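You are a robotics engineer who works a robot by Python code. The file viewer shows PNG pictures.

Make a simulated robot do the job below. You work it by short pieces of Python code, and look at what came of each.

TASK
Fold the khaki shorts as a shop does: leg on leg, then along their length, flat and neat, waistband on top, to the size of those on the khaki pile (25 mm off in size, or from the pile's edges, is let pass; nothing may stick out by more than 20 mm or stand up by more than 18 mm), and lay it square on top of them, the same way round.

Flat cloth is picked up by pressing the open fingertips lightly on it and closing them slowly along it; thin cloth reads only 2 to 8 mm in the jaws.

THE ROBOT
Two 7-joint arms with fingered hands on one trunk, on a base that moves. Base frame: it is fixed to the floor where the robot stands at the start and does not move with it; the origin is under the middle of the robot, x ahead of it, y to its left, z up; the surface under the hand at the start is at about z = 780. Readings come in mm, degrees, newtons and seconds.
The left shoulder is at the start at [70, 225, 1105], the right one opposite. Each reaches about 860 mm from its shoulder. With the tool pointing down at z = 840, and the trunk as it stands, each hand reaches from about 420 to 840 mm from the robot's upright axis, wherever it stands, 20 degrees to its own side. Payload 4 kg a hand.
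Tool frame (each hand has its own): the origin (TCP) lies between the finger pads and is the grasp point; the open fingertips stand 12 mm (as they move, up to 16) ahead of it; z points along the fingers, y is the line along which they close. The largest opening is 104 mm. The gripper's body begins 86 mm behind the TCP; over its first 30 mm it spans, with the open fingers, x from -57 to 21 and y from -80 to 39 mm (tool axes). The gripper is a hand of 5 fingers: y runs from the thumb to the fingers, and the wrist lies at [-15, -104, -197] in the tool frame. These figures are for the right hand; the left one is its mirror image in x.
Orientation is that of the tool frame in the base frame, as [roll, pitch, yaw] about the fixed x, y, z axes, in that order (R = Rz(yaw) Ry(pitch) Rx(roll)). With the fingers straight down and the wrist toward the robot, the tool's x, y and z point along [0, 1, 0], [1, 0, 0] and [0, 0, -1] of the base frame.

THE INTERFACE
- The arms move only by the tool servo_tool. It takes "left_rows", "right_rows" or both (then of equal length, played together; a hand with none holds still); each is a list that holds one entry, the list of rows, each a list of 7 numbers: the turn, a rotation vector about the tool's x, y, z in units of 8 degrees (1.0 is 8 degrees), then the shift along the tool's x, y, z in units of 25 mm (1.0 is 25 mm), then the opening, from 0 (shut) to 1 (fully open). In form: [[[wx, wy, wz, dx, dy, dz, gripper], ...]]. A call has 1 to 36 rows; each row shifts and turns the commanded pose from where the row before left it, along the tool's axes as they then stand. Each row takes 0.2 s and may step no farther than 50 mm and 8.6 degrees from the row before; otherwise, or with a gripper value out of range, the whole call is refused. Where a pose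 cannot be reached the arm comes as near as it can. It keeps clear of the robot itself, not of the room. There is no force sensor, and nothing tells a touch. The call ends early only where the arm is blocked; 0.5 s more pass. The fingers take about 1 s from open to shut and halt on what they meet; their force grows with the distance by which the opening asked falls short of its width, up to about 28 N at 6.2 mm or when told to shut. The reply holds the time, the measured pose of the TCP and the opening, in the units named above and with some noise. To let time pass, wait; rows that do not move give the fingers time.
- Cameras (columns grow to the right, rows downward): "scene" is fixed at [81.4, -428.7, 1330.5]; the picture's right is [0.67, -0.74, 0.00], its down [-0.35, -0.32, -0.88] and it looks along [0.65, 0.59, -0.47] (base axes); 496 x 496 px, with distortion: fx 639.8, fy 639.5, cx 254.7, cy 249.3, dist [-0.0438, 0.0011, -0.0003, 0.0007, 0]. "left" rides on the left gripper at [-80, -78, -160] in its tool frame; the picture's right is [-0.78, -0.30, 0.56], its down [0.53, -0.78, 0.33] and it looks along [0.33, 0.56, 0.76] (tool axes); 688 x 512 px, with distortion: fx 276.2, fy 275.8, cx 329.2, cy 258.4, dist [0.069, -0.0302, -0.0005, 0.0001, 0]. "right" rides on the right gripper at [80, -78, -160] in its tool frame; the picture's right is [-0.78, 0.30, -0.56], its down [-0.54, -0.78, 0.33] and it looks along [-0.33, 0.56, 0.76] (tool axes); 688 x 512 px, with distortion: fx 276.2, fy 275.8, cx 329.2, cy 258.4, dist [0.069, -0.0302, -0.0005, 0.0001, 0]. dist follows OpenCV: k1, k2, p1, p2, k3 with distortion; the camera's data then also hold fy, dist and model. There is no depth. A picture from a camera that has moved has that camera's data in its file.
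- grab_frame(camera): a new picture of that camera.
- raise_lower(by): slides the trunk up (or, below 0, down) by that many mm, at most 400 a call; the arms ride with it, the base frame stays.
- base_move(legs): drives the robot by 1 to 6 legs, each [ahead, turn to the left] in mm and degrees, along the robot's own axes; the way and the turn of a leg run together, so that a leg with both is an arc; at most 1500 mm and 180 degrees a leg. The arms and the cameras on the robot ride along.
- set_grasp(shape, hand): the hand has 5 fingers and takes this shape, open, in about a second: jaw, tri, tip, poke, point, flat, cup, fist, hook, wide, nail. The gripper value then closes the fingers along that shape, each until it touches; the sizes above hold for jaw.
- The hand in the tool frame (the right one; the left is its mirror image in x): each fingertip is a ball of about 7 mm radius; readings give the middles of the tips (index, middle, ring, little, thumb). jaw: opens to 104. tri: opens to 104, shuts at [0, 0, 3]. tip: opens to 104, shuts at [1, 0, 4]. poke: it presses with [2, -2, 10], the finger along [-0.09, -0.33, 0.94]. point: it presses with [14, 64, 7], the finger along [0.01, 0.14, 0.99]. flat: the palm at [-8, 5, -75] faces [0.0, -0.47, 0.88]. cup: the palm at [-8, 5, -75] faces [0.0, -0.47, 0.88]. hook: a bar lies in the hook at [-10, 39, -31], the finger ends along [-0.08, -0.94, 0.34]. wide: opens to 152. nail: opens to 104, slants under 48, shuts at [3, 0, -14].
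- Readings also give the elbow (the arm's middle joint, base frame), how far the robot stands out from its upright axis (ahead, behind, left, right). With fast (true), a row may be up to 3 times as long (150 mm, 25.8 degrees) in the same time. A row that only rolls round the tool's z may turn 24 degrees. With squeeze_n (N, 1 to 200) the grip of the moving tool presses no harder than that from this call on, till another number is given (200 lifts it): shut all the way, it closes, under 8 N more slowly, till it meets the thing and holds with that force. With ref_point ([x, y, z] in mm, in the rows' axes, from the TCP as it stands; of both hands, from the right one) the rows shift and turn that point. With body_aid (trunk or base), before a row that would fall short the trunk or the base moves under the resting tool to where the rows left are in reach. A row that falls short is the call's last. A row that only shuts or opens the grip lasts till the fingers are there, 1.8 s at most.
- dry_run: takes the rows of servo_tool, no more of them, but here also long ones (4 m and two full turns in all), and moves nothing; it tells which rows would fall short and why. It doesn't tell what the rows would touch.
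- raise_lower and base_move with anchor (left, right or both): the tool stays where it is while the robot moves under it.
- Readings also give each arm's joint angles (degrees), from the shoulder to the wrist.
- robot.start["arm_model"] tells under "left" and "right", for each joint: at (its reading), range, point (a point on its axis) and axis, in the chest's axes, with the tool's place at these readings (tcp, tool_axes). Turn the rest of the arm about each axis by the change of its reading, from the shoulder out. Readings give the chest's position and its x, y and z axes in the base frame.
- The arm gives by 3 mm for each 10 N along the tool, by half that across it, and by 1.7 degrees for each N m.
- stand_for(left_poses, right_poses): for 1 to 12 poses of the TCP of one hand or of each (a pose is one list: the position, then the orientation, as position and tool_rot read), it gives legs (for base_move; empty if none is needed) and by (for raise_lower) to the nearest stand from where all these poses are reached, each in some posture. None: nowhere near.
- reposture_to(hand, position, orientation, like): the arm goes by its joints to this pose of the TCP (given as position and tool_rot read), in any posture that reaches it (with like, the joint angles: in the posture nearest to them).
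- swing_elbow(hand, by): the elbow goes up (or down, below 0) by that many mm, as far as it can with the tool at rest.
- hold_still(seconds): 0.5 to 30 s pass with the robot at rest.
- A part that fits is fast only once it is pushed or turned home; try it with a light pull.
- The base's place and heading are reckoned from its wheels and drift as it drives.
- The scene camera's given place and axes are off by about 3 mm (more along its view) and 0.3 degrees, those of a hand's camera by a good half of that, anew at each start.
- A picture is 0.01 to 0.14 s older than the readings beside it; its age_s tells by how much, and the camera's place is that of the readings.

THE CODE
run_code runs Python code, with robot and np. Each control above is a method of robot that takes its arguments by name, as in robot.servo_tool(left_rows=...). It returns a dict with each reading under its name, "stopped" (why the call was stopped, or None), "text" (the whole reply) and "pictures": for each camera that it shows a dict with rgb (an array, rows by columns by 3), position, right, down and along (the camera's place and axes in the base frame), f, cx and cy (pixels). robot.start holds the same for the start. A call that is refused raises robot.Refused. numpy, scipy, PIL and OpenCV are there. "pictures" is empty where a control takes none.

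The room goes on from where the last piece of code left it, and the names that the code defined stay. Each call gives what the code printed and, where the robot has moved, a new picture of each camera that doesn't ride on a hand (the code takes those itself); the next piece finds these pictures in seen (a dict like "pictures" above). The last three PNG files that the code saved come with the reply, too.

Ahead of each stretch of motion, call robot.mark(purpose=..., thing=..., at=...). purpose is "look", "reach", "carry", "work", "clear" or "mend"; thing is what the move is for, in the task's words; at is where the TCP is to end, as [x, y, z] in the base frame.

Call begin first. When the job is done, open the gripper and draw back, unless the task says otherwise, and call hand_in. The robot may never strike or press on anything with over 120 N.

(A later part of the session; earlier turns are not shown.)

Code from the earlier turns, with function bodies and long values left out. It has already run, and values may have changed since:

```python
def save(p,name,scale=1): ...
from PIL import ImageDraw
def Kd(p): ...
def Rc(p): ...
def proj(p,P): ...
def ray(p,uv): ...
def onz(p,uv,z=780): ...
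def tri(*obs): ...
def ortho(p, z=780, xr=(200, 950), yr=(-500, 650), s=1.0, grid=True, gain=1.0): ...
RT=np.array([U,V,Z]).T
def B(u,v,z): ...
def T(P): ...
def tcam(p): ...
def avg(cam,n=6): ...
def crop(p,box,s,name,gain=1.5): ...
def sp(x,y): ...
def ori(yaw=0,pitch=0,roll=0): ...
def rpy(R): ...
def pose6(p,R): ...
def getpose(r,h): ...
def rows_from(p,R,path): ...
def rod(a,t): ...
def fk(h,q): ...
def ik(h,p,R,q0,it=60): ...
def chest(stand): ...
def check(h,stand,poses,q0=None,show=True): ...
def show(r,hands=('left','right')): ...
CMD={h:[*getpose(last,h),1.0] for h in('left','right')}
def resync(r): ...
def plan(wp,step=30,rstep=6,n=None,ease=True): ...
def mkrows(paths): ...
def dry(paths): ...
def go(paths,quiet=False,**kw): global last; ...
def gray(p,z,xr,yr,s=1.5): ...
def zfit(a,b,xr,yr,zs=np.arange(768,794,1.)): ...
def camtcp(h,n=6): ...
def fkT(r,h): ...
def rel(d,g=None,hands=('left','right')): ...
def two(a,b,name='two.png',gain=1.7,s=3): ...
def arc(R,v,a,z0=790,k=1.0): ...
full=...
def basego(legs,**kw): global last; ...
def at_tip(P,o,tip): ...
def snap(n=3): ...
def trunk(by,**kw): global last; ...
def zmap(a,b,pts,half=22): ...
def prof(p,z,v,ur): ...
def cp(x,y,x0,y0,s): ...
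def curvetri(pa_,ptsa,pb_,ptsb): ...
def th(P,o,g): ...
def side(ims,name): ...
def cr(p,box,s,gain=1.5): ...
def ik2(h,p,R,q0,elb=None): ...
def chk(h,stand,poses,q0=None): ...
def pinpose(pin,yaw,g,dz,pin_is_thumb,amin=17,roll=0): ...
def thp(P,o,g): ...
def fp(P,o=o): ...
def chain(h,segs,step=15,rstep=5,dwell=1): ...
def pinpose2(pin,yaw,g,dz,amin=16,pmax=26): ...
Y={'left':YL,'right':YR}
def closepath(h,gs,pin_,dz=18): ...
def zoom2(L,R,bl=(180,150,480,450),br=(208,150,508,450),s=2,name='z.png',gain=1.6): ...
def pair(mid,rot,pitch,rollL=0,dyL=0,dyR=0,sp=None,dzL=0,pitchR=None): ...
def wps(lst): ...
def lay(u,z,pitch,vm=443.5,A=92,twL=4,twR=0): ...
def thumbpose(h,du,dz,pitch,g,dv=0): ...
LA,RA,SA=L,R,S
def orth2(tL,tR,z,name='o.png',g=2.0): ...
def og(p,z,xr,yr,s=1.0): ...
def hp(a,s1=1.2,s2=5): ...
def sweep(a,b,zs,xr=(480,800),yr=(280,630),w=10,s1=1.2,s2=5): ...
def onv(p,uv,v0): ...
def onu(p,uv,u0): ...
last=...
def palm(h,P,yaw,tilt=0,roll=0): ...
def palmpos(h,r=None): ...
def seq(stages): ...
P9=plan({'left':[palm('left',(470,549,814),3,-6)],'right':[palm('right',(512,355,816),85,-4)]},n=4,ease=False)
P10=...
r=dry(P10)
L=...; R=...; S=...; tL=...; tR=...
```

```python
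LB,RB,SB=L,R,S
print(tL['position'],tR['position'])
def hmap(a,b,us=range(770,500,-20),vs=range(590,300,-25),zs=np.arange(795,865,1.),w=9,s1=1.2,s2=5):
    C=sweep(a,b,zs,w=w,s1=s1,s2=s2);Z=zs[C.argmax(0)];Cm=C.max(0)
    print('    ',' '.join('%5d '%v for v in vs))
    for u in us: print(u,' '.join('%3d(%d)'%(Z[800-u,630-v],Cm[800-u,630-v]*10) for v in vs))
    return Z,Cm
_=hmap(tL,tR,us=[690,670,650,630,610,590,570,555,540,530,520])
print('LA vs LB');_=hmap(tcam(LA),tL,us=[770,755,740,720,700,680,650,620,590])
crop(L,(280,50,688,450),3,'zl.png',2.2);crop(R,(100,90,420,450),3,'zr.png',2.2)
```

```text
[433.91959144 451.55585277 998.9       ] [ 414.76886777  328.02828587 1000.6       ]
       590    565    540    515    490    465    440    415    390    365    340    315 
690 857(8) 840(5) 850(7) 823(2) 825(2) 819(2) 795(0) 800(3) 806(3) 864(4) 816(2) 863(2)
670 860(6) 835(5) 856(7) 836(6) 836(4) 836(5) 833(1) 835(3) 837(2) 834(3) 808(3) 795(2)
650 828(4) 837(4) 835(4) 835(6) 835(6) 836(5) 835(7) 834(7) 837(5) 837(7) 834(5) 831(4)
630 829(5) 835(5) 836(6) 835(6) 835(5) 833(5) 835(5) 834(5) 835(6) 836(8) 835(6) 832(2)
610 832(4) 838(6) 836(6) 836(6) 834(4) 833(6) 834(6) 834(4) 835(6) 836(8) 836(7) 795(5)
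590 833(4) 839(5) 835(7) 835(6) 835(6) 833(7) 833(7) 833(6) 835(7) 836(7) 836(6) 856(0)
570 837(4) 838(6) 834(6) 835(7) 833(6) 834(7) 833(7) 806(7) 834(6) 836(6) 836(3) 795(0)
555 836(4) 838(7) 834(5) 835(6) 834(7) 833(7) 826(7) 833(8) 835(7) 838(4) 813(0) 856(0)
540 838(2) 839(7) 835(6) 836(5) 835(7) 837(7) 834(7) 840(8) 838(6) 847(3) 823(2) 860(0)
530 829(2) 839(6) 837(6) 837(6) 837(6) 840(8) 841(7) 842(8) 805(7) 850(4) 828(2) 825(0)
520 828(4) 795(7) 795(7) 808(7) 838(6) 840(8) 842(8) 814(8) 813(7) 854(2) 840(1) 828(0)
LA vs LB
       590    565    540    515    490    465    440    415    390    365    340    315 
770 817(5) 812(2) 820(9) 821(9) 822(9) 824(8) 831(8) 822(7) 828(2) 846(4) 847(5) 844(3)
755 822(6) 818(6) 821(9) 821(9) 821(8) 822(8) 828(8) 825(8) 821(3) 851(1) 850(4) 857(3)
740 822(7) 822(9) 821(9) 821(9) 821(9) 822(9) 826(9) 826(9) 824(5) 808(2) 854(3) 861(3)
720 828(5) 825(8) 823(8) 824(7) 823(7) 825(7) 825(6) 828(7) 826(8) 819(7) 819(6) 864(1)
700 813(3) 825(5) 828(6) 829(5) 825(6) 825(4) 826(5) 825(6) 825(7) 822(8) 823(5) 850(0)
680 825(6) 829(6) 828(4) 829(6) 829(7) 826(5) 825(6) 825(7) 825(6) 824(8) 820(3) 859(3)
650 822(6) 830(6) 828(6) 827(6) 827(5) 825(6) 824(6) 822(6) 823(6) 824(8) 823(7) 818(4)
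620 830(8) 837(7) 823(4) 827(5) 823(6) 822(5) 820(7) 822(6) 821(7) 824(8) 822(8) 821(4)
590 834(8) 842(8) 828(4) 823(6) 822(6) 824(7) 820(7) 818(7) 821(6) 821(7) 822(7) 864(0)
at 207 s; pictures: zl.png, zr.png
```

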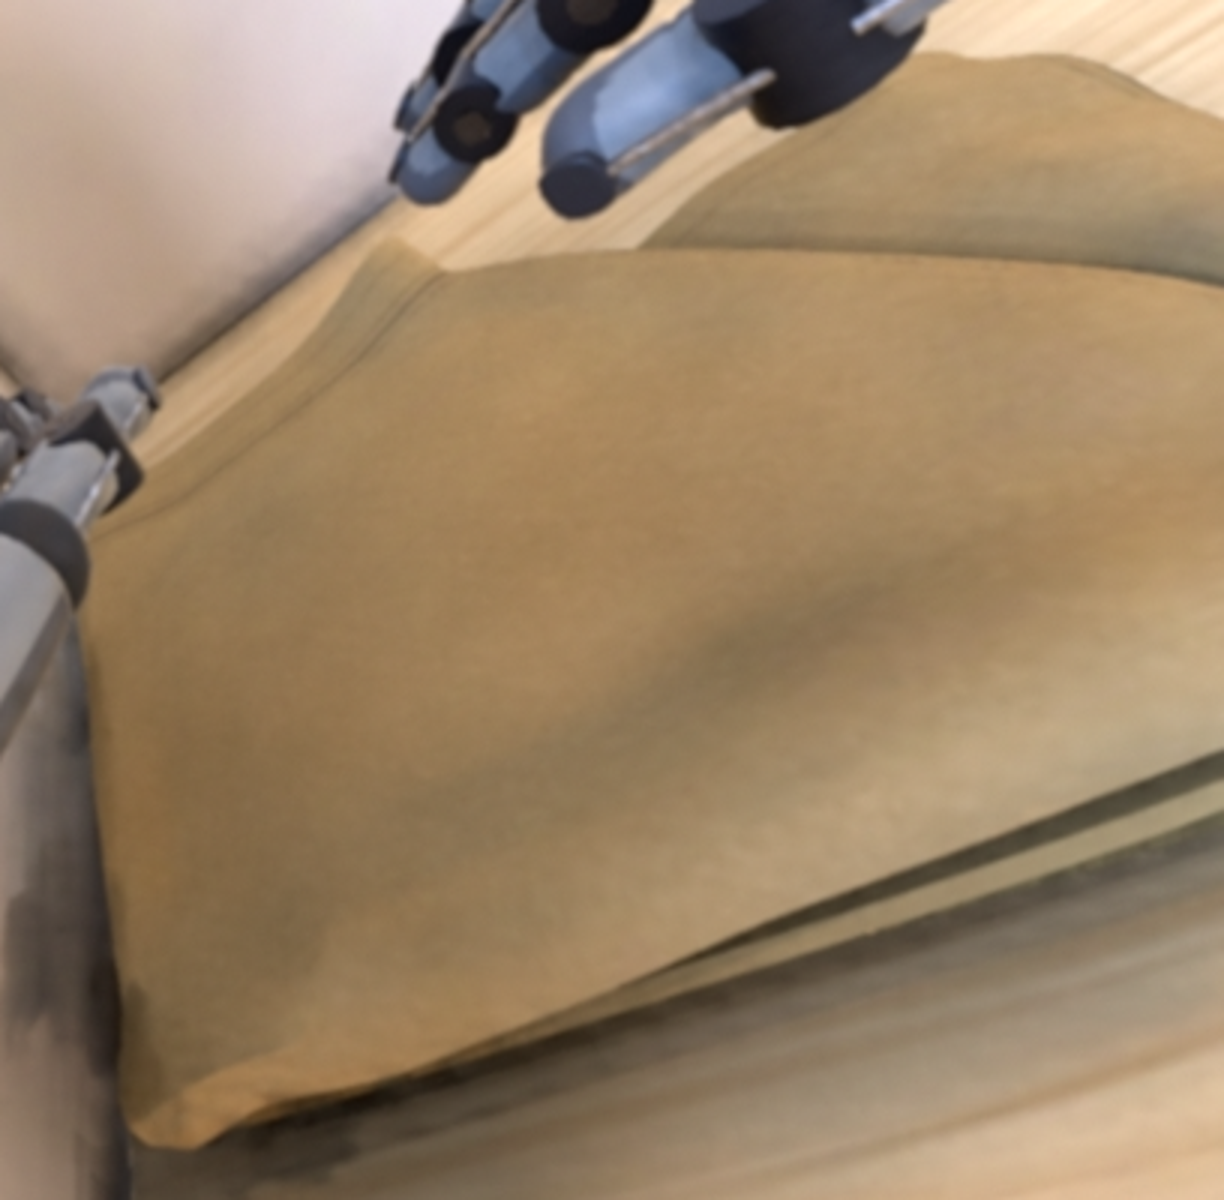

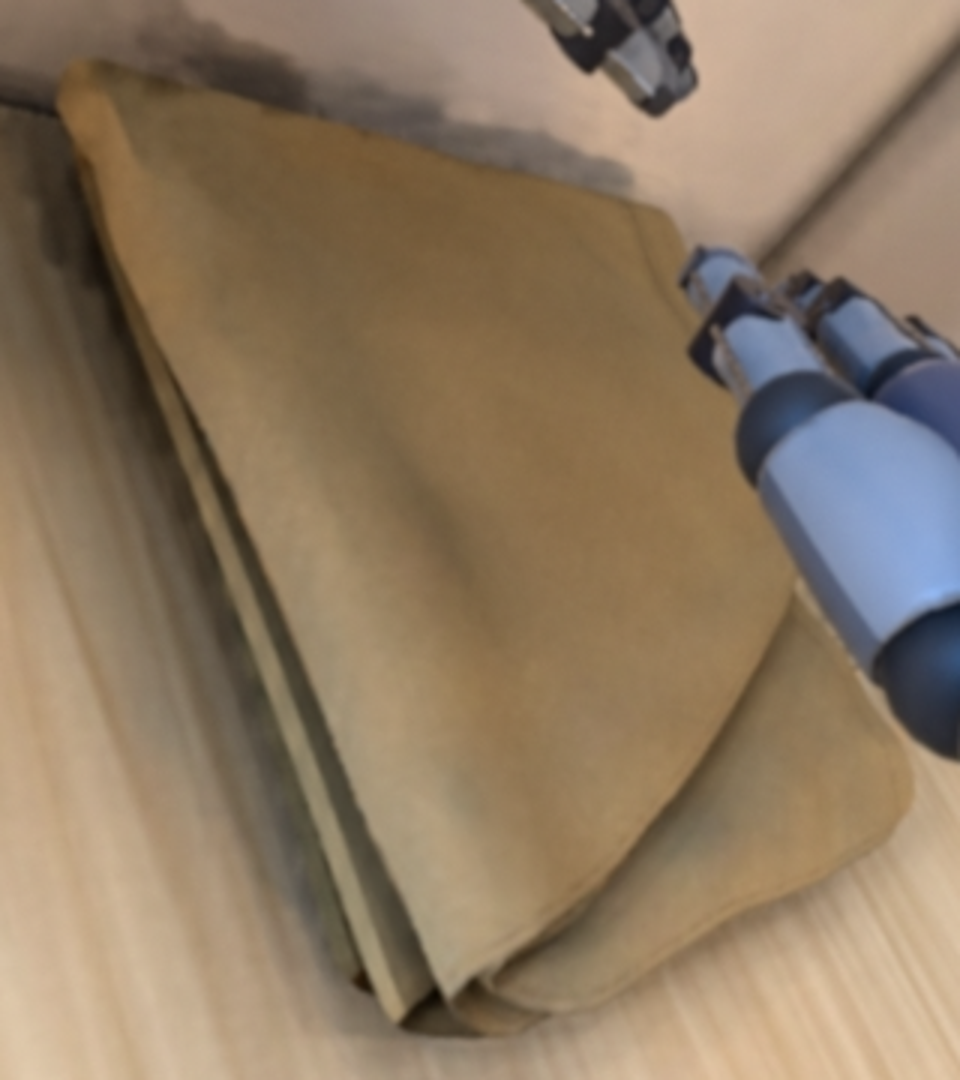

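```python
CMD['left'][0]=CMD['left'][0]+RT@np.array([-1,0.5,-2.0])
def tipat(h,Pt,yaw,tilt):
    o=(yaw,28.1-tilt,0);return (at_tip(Pt,o,(10 if h=='left' else -11,106.5,-20)),o,1.0)
robot.mark(purpose='work',thing='pat the waistband end of the khaki shorts flat',at=[float(x) for x in B(*palm('left',(655,552,819),3,2)[0])])
P11=seq([({'left':[palm('left',(620,550,905),3,6),palm('left',(655,552,858),3,2)],'right':[tipat('right',(735,428,895),42,12),tipat('right',(768,434,856),40,12)]},dict(step=22,rstep=6.5)),
        ({'left':[palm('left',(655,552,819),3,2)],'right':[tipat('right',(768,432,814),40,12)]},dict(n=6,ease=False))])
for h in P11: P11[h]+=[P11[h][-1]]*2
print([round(np.linalg.norm(np.subtract(*[P11[h][i][0]+P11[h][i][1]@np.array([-80 if h=='left' else 80,-78,-160.]) for h in Y]))) for i in range(len(P11['left']))])
r=dry(P11)
if 'fall short' not in r['text']:
    go(P11);print(palmpos('left'),palmpos('right'))
    L,R,S=snap(2);full(L,R,gain=2.0);crop(S,(0,170,150,330),6,'s.png',1.8)
```

```text
[123, 120, 117, 113, 110, 107, 105, 103, 102, 102, 103, 103, 103, 103, 103, 103, 103]
left hand would fall short: row 11, 12, 13, 14, 15 (row 11: the arm is stretched; short by 7.0 mm and 0.0 degrees; the last pose is in reach with the trunk moved by -150.0 mm; with body_aid the robot looks for a place from which the rows are in reach)
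at 207 s; pictures: scene
```

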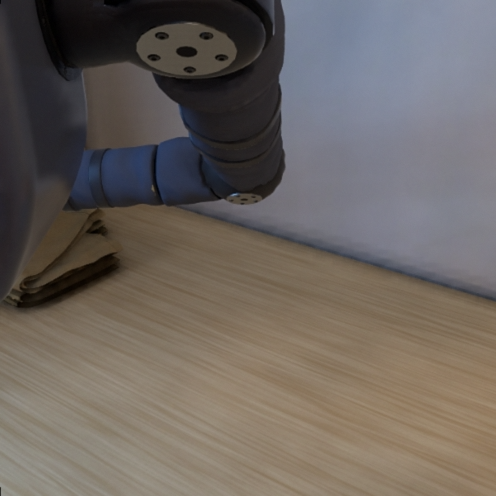

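```python
tLA,tRA,tLB,tRB=[tcam(x) for x in (LA,RA,LB,RB)]
print(tri((tLA,(300+88/3,100+417/3)),(tRA,(690/3,80+80/3)),(tRB,(100+632/3,90+203/3)),(tLB,(280+95/3,50+540/3))))
print('RA vs RB');_=hmap(tRA,tRB,us=[770,755,740,720,700,680,650,620,590],vs=[595,585,575,565,550,530,500,470])
for u0,tilt in [(645,8),(640,14),(630,4),(615,2),(600,2)]:
    z0=811+8+110*np.sin(np.radians(tilt))-4
    P=seq([({'left':[palm('left',(u0,552,z0+40),3,tilt)]},dict(step=22,rstep=6.5)),({'left':[palm('left',(u0,552,z0),3,tilt)]},dict(n=6,ease=False))]);print(u0,tilt,round(z0));dry(P)
```

```text
(array([721.3, 588.2, 840.7]), [2.6, 3.8, 0.4, 5.2])
RA vs RB
       595    585    575    565    550    530    500    470 
770 804(7) 805(6) 806(6) 853(4) 853(3) 796(4) 851(5) 864(3)
755 812(7) 813(7) 812(7) 814(7) 862(4) 800(4) 855(3) 864(2)
740 832(7) 820(8) 820(8) 820(8) 822(7) 808(2) 806(3) 841(2)
720 834(8) 834(8) 829(8) 829(8) 827(8) 828(4) 817(3) 828(3)
700 833(6) 835(7) 836(7) 834(7) 832(7) 832(5) 826(2) 836(3)
680 830(6) 832(4) 834(4) 832(6) 833(7) 837(3) 832(4) 834(4)
650 828(5) 831(6) 834(6) 835(5) 837(5) 836(6) 835(7) 835(6)
620 830(6) 832(7) 833(7) 835(6) 836(6) 837(6) 835(5) 833(5)
590 833(5) 833(6) 835(5) 839(5) 836(5) 835(7) 815(3) 833(8)
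645 8 830
every row is in reach
640 14 842
every row is in reach
630 4 823
every row is in reach
615 2 819
every row is in reach
600 2 819
every row is in reach
at 207 s; pictures: scene
```

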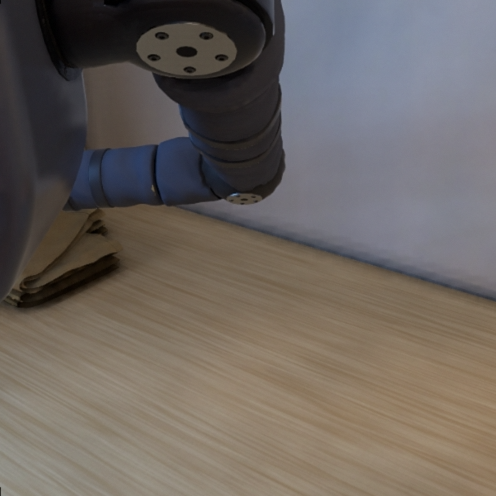

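```python
P11=seq([({'left':[palm('left',(615,550,912),3,9),palm('left',(646,554,870),3,8)],'right':[tipat('right',(735,428,895),42,12),tipat('right',(768,434,856),40,12)]},dict(step=22,rstep=6.5)),
        ({'left':[palm('left',(646,554,830),3,8)],'right':[tipat('right',(768,432,814),40,12)]},dict(n=6,ease=False))])
for h in P11: P11[h]+=[P11[h][-1]]*2
r=dry(P11)
if 'fall short' not in r['text']:
    go(P11);print(palmpos('left'),palmpos('right'))
    L,R,S=snap(2);full(L,R,gain=2.0);crop(S,(0,170,150,330),6,'s.png',1.8)
```

```text
left hand would fall short: row 15 (row 15: the arm is stretched; short by 7.0 mm and 0.0 degrees; the last pose is in reach with the trunk moved by -100.0 mm; with body_aid the robot looks for a place from which the rows are in reach)
at 207 s; pictures: scene
```

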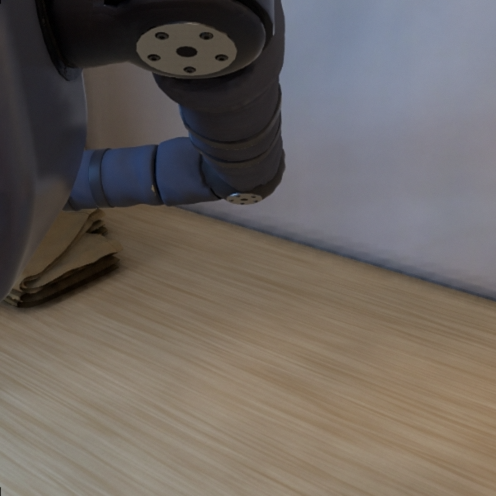

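```python
def mk(zl):
    P=seq([({'left':[palm('left',(610,549,920),3,14),palm('left',(640,552,zl+40),3,17)],'right':[tipat('right',(735,428,895),42,12),tipat('right',(768,434,856),40,12)]},dict(step=22,rstep=6.5)),
        ({'left':[palm('left',(640,552,zl),3,17)],'right':[tipat('right',(768,432,814),40,12)]},dict(n=6,ease=False))])
    for h in P: P[h]+=[P[h][-1]]*2
    return P
r0=dry(mk(838))
P11=mk(847);p_,R_,_=P11['left'][-1];print([T(p_+R_@np.array(t)).round() for t in last['left_fingertips']])
r=dry(P11)
if 'fall short' not in r['text'] and 'fall short' not in r0['text']:
    go(P11);print(palmpos('left'),palmpos('right'))
    L,R,S=snap(2);full(L,R,gain=2.0);crop(S,(0,170,150,330),6,'s.png',1.8)
```

```text
every row is in reach
[array([740., 537., 816.]), array([749., 560., 813.]), array([739., 582., 815.]), array([714., 603., 822.]), array([699., 505., 830.])]
every row is in reach
t 210.9 stopped None base [178.6, 18.2, 42.6] chest [ 177.2  -13.4 1291. ] out [808.0, 270.0, 391.0, 308.0]
left T [650.2 544.4 779.1] rot [167.3, -0.3, 101.5] w 0.0 elbow [ 260.  428. 1094.] q [50, 20, -65, 33, 105, -21, -55]
   tips [[-12.2, 97.4, -25.5], [10.9, 108.4, -20.2], [32.7, 97.9, -25.7], [54.8, 75.9, -36.4], [-40.3, 55.1, -46.9]]
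right T [686.4 379.9 768.4] rot [162.5, -0.1, 138.9] w 0.3 elbow [ 556.   -7. 1073.] q [48, 0, -88, 48, -9, -42, 91]
   tips [[11.6, 97.8, -27.1], [-10.5, 108.6, -23.2], [-32.9, 96.3, -23.7], [-55.6, 76.7, -35.4], [41.3, 57.1, -47.2]]
   left meas-cmd [ 0.3 -0.2  6.7] [ 0.4 -1.6  0.1]
   right meas-cmd [-0.4  1.7  3.1] [ 1.  -1.   0.5]
[638.19101422 551.32902942 853.40519153] [678.1164621  362.17961401 841.41822644]
at 211 s; pictures: scene, full.png, s.png
```

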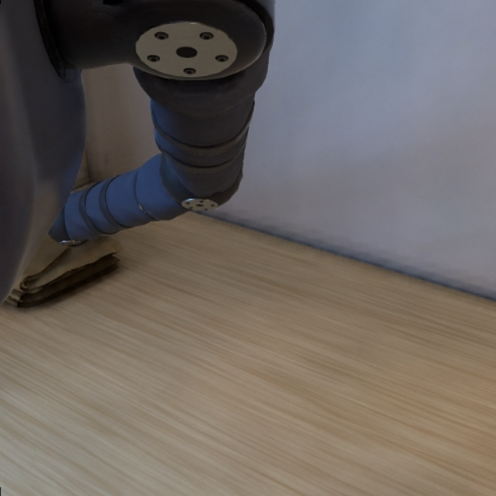

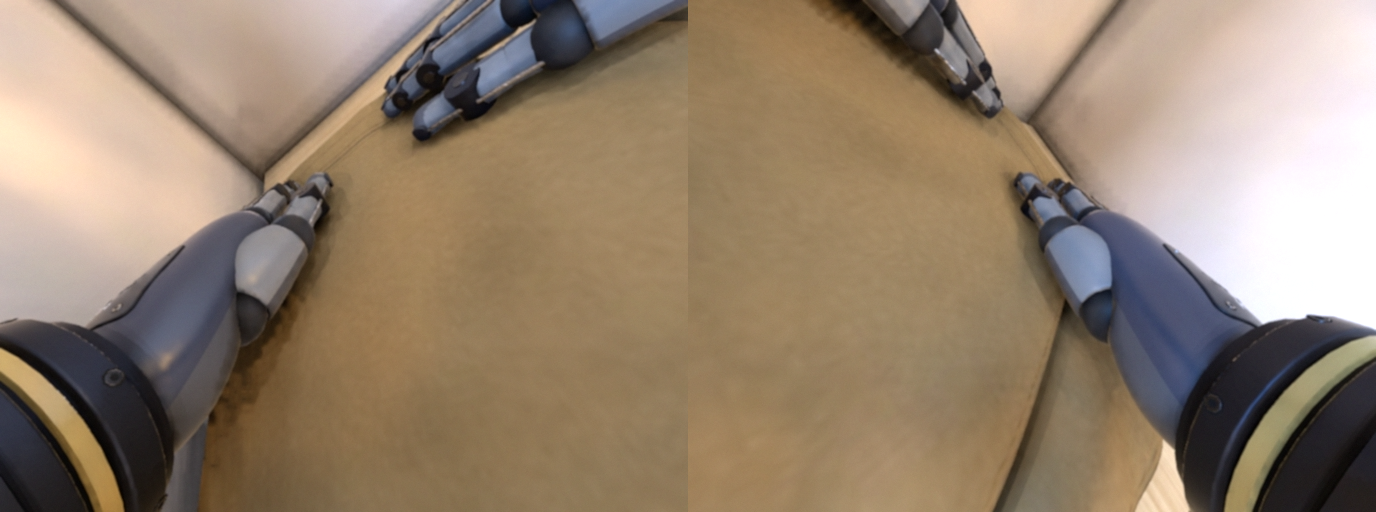

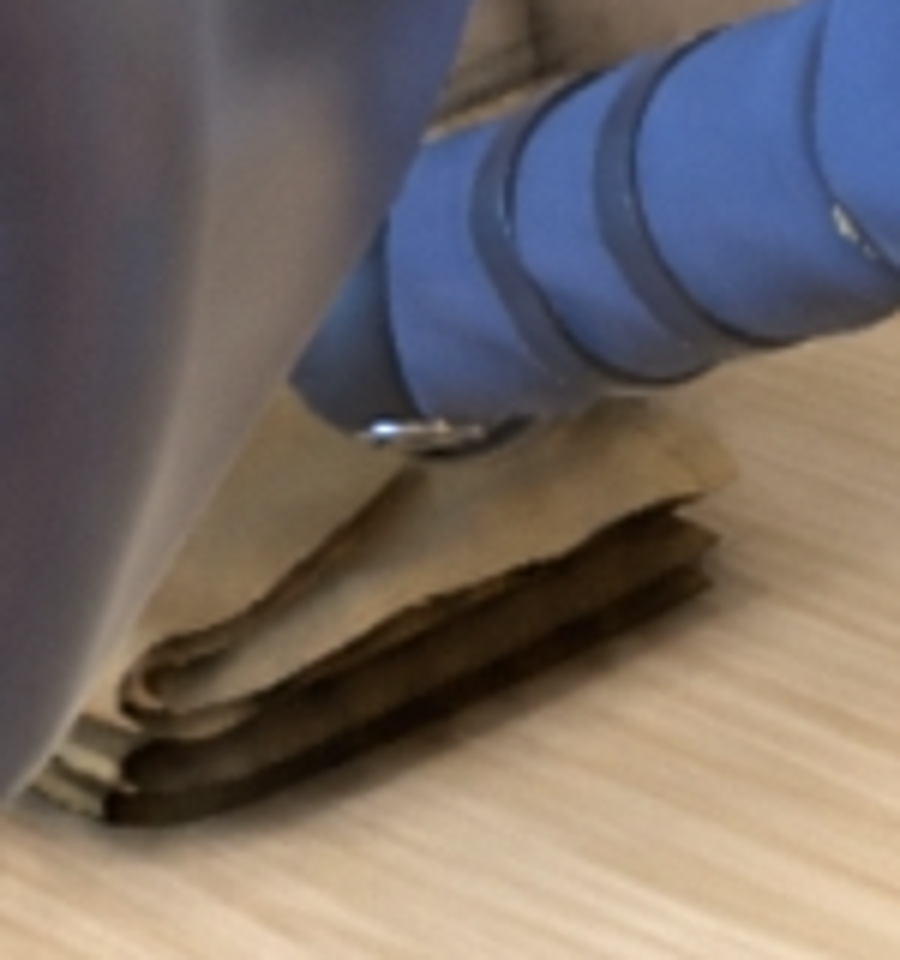

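```python
robot.mark(purpose='work',thing='pat the middle of the near fold flat',at=[float(x) for x in B(*tipat('left',(521,428,821),0,15)[0])])
P12=seq([({'left':[palm('left',(640,552,872),3,17)],'right':[tipat('right',(768,432,846),40,12)]},dict(n=3,ease=False)),
         ({'left':[palm('left',(590,535,920),2,18),tipat('left',(545,450,895),0,18),tipat('left',(521,428,868),0,15)],
           'right':[tipat('right',(735,405,900),42,14),palm('right',(600,290,965),45,18),palm('right',(580,270,985),45,20)]},dict(step=28,rstep=6.5))])
r=dry(P12);print(len(P12['left']))
print([round(np.linalg.norm(np.subtract(*[P12[h][i][0]+P12[h][i][1]@np.array([-80 if h=='left' else 80,-78,-160.]) for h in Y]))) for i in range(len(P12['left']))])
if 'fall short' not in r['text']:
    go(P12);print(palmpos('left'),palmpos('right'))
    L,R,S=snap(8);tL,tR,tS=tcam(L),tcam(R),tcam(S);full(L,R,gain=2.0);crop(S,(0,170,150,330),6,'s.png',1.8);orth2(tL,tR,826)
```

```text
every row is in reach
16
[97, 97, 97, 102, 107, 113, 116, 119, 122, 127, 135, 144, 152, 159, 172, 185]
t 215.3 stopped None base [178.6, 18.2, 42.6] chest [ 181.1  -11.8 1292.2] out [611.0, 270.0, 585.0, 389.0]
left T [421.7 418.4 825. ] rot [167.4, -0.3, 98.8] w 0.0 elbow [   5.  485. 1139.] q [20, 62, -63, 109, 14, -20, 42]
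   tips [[-12.6, 95.7, -23.5], [11.5, 106.0, -18.3], [33.5, 97.8, -23.7], [54.8, 75.9, -36.4], [-40.3, 55.1, -46.9]]
right T [581.3 279.9 911.3] rot [172.2, -0.1, 144.1] w 0.3 elbow [ 635. -104. 1110.] q [54, 22, -87, 107, 11, -77, 78]
   tips [[11.9, 95.9, -24.5], [-10.9, 106.9, -19.1], [-32.9, 96.3, -23.7], [-55.6, 76.7, -35.4], [40.8, 56.6, -46.3]]
   left meas-cmd [-0.1  0.4  0.6] [0.3 0.5 0.4]
   right meas-cmd [3.  0.3 1.3] [-0.1  0.3  0.7]
[410.20834439 425.90942894 899.32534279] [583.49214782 270.4630153  986.27058906]
at 215 s; pictures: scene, full.png, s.png, o.png
```

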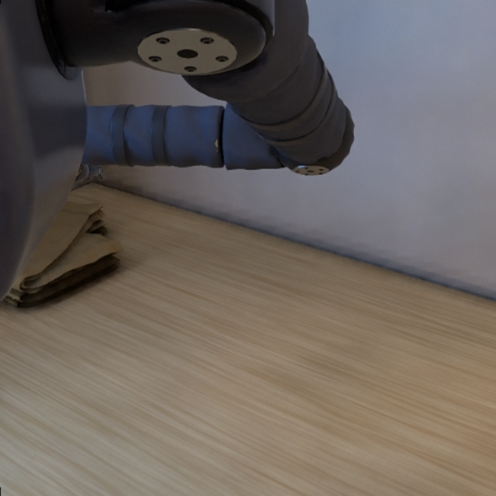

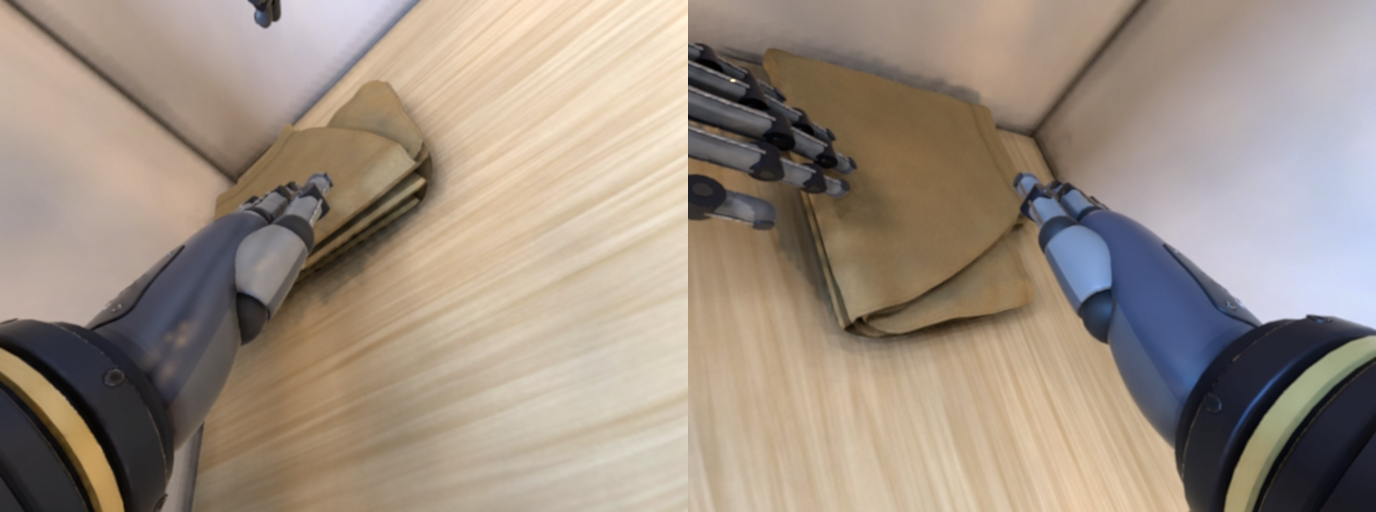

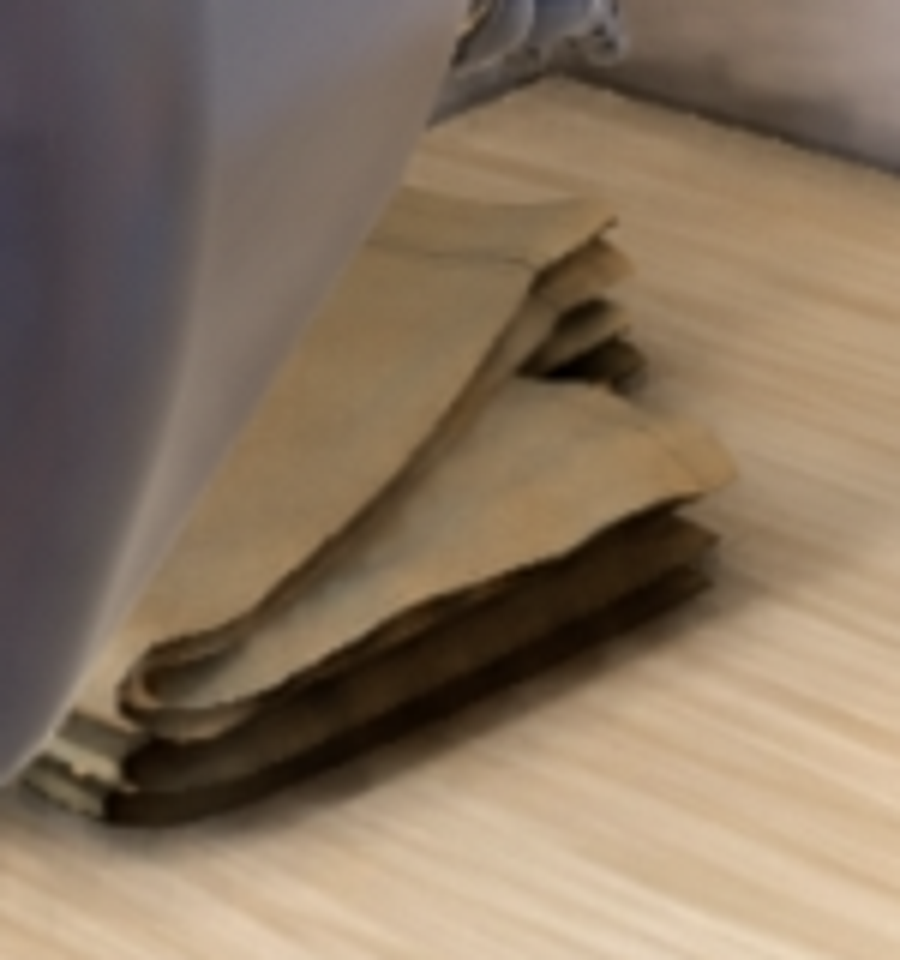

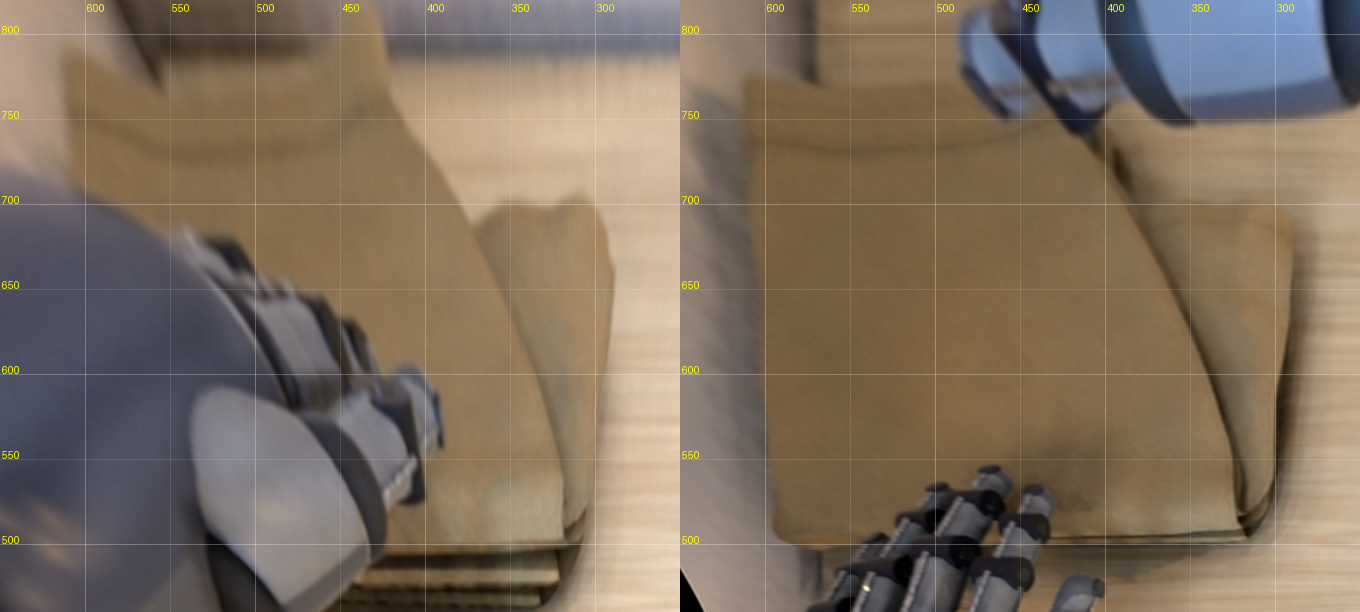

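```python
P13=plan({'left':[tipat('left',(527,425,846),0,14),tipat('left',(527,425,820),0,13)]},n=7,ease=False)
P13['left']+=[P13['left'][-1]]*2
r=dry(P13)
if 'fall short' not in r['text']:
    go(P13);p_,R_=getpose(last,'left');print([T(p_+R_@np.array(t)).round() for t in last['left_fingertips']])
    L,R,S=snap(2);crop(R,(0,20,370,360),3,'zr.png',2.2)
```

```text
every row is in reach
t 217.6 stopped None base [178.6, 18.2, 42.6] chest [ 177.8  -12.4 1293.3] out [610.0, 270.0, 562.0, 389.0]
left T [430.7 415.6 775.8] rot [164.0, -0.2, 98.8] w 96.0 elbow [  11.  456. 1096.] q [12, 54, -57, 98, 5, -12, 43]
   tips [[-11.1, 95.7, -26.2], [11.1, 108.3, -20.8], [33.4, 98.2, -24.8], [54.8, 75.9, -36.4], [-40.3, 55.1, -46.9]]
   left meas-cmd [1.4 0.6 2.9] [ 0.2 -0.9  0.4]
[array([516., 405., 827.]), array([529., 427., 826.]), array([518., 449., 827.]), array([493., 471., 832.]), array([471., 375., 836.])]
at 218 s; pictures: scene, zr.png
```

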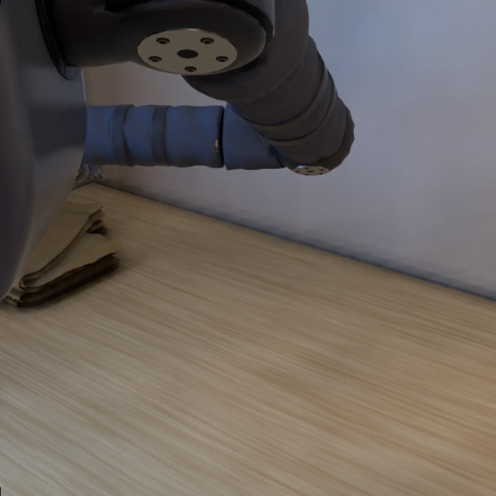

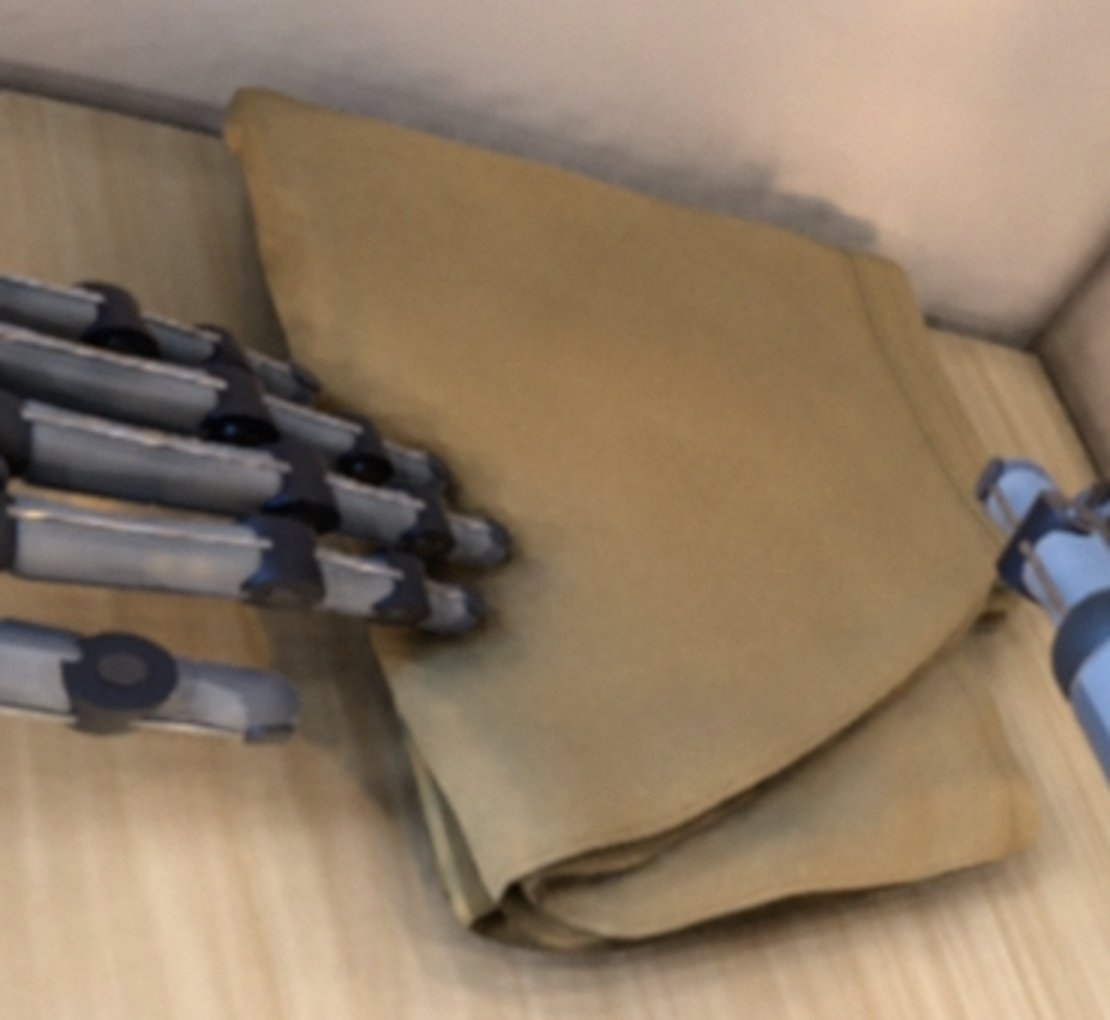

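```python
robot.mark(purpose='clear',thing='folded khaki shorts on the pile',at=[float(x) for x in B(*palm('left',(490,530,1020),3,24)[0])])
pr=palmpos('right')
P14=seq([({'left':[tipat('left',(527,425,852),0,13)],'right':[palm('right',(577,267,990),44,20)]},dict(n=3,ease=False)),
         ({'left':[palm('left',(450,480,955),2,19),palm('left',(490,530,1020),3,24)],'right':[palm('right',(560,245,1010),38,20),palm('right',(545,225,1025),32,20)]},dict(step=28,rstep=6.5))])
r=dry(P14)
if 'fall short' not in r['text']:
    go(P14)
    L,R,S=snap(10);tL,tR,tS=tcam(L),tcam(R),tcam(S);LC,RC_,SC=L,R,S;full(L,R,gain=2.0);crop(S,(0,170,150,330),6,'s.png',1.8);orth2(tL,tR,824)
```

```text
every row is in reach
t 220.6 stopped None base [178.6, 18.2, 42.6] chest [ 179.8  -13.8 1291.4] out [669.0, 270.0, 581.0, 381.0]
left T [490.9 523.1 945.4] rot [176.3, -0.2, 101.8] w 96.0 elbow [  70.  532. 1214.] q [62, 63, -81, 101, 66, -36, 13]
   tips [[-12.6, 95.7, -24.7], [10.7, 105.9, -18.5], [32.3, 98.4, -24.0], [54.8, 75.9, -36.4], [-40.3, 55.1, -46.9]]
right T [547.4 234.5 951. ] rot [172.1, -0.1, 131.1] w 0.3 elbow [ 623. -100. 1099.] q [52, 21, -85, 119, 8, -100, 88]
   tips [[11.9, 95.9, -24.5], [-10.9, 106.9, -19.1], [-32.9, 96.3, -23.7], [-55.6, 76.7, -35.4], [40.8, 56.6, -46.3]]
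   left meas-cmd [0.1 1.1 0.6] [0.2 0.4 0.4]
   right meas-cmd [ 1.9 -0.2  1. ] [-0.   0.2  0.7]
at 221 s; pictures: scene, full.png, s.png, o.png
```

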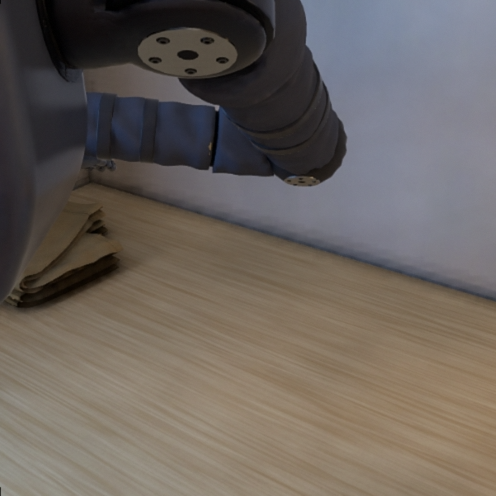

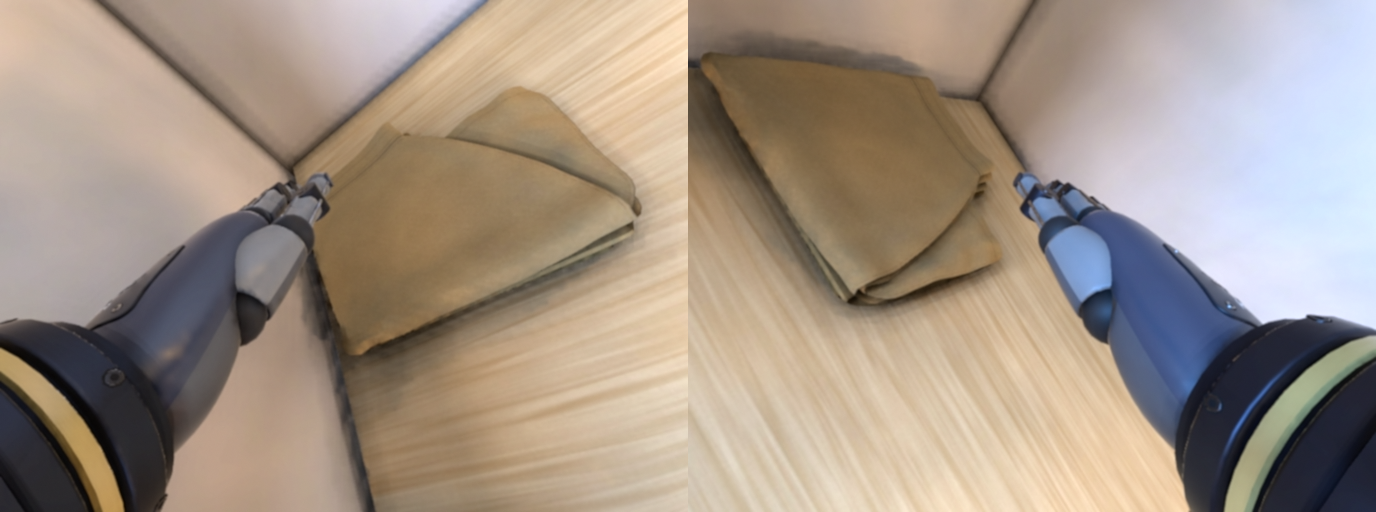

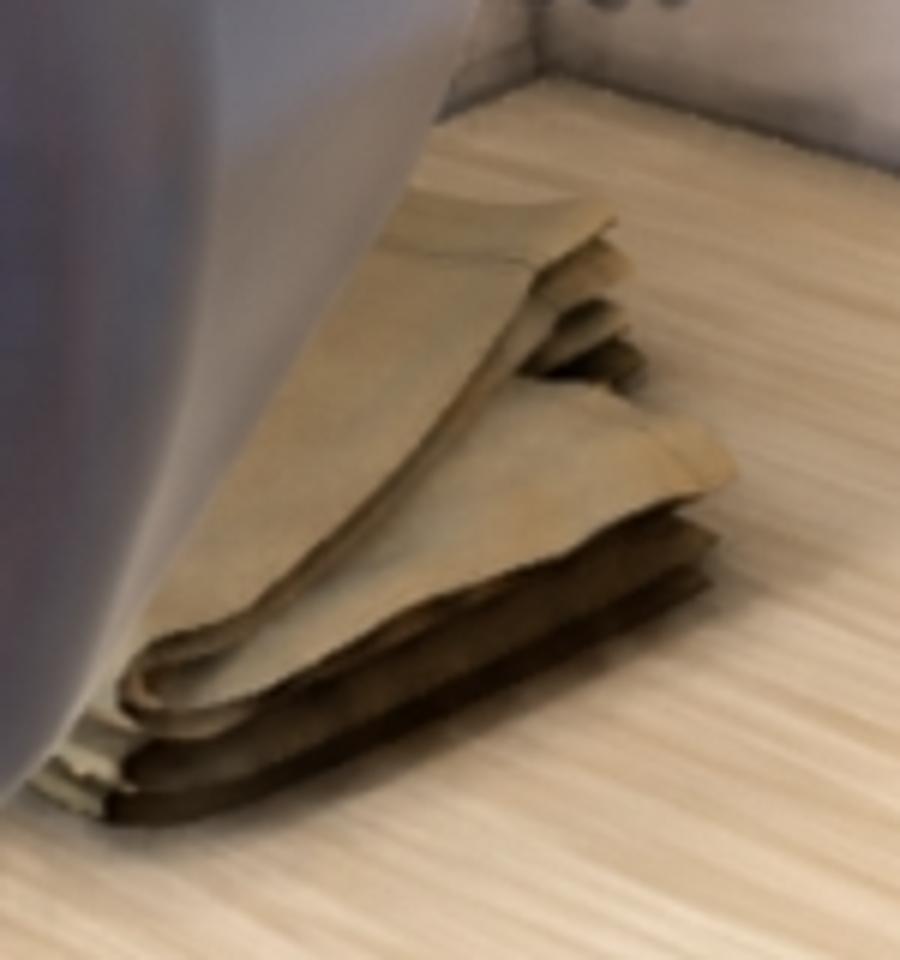

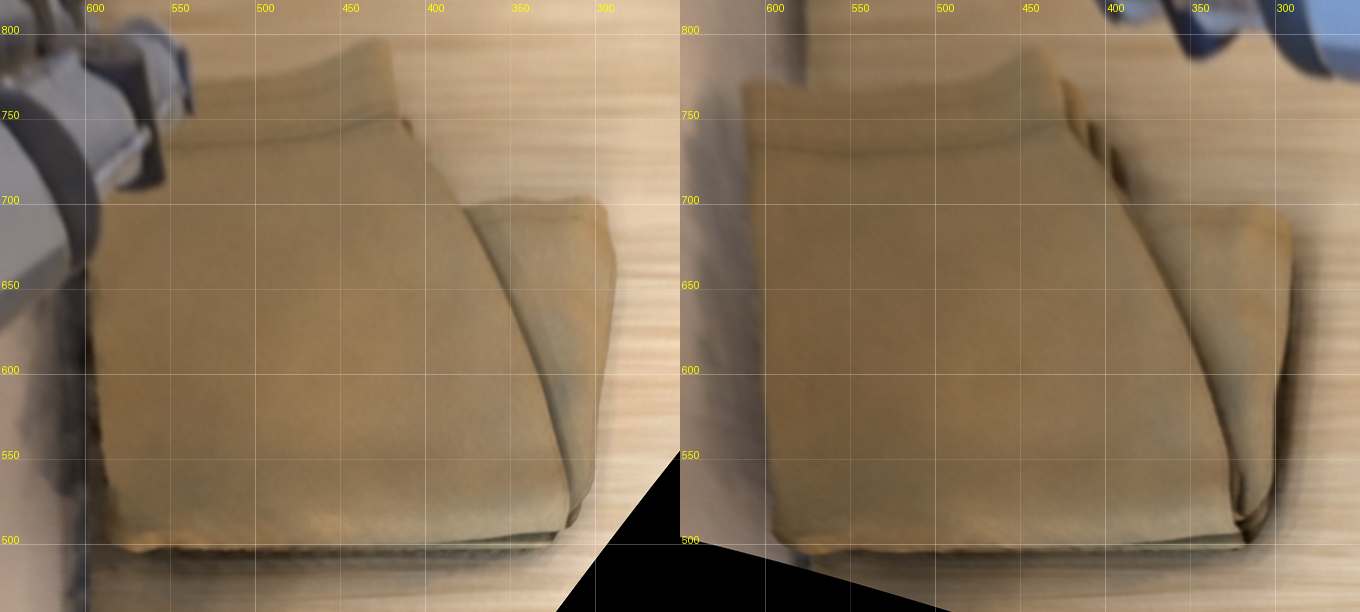

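```python
print(tL['position'],tR['position'])
Z,Cm=hmap(tL,tR,us=[770,755,740,720,690,660,630,600,570,550,535,525,515],vs=[580,565,540,515,490,465,440,415,390,365,340,315],zs=np.arange(815,850,1.),w=8)
# table reference for the stereo bias
C=sweep(tL,tR,np.arange(765,800,1.),xr=(560,860),yr=(180,300),w=20);print('table z by stereo',np.median(np.arange(765,800,1.)[C.argmax(0)][C.max(0)>.5]))
# overlay the pile's outline (measured before) on the top-down view
I=ortho(tL,z=822,xr=(460,820),yr=(250,650),s=2.4,gain=2.0);d=ImageDraw.Draw(I)
pile=[(506,592),(515,600),(775,598),(774,404),(738,404),(710,392),(710,308),(697,293),(560,298),(520,308),(506,322),(506,592)]
d.line([((650-v)*2.4,(820-u)*2.4) for u,v in pile],fill=(255,0,0),width=2);I.save('o.png')
crop(R,(0,30,340,330),3,'zr.png',2.2);crop(L,(290,70,660,380),3,'zl.png',2.2)
```

```text
[ 408.24133632  434.42321683 1099.5       ] [ 421.13285298  249.96113726 1097.9       ]
       580    565    540    515    490    465    440    415    390    365    340    315 
770 848(3) 849(3) 833(1) 828(5) 815(3) 815(6) 834(5) 847(7) 835(4) 833(2) 841(4) 833(4)
755 816(3) 815(1) 815(2) 838(4) 815(3) 815(5) 816(5) 845(6) 848(5) 845(2) 816(4) 815(5)
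740 826(4) 827(2) 815(3) 828(3) 817(4) 815(4) 820(6) 848(3) 815(5) 815(4) 815(4) 821(7)
720 828(5) 847(3) 815(4) 838(3) 830(4) 825(4) 829(5) 849(1) 820(5) 825(6) 826(6) 835(8)
690 840(6) 818(3) 831(2) 832(4) 834(5) 834(3) 836(2) 834(2) 849(0) 849(0) 843(7) 829(6)
660 834(5) 839(5) 837(4) 815(2) 836(5) 836(3) 835(6) 835(6) 837(7) 836(8) 832(8) 833(5)
630 830(8) 835(6) 836(4) 836(6) 835(4) 833(4) 835(6) 834(6) 834(7) 836(9) 834(8) 833(3)
600 834(8) 838(6) 834(4) 837(5) 835(5) 834(7) 835(7) 834(4) 835(7) 836(8) 835(8) 831(2)
570 835(8) 838(6) 834(4) 834(6) 835(8) 835(6) 832(7) 834(8) 833(6) 836(6) 835(9) 833(5)
550 834(8) 836(8) 836(6) 835(6) 835(6) 834(5) 834(7) 834(8) 834(8) 835(7) 834(8) 833(5)
535 835(8) 837(7) 836(5) 836(5) 838(6) 840(6) 837(7) 838(8) 836(8) 837(8) 838(7) 834(2)
525 834(7) 837(6) 836(6) 839(6) 840(6) 840(6) 837(7) 838(8) 838(8) 838(8) 839(7) 838(4)
515 833(4) 836(4) 836(6) 840(7) 843(7) 840(8) 837(9) 837(9) 838(9) 839(8) 838(8) 838(2)
table z by stereo 799.0
at 221 s; pictures: o.png, zr.png, zl.png
```

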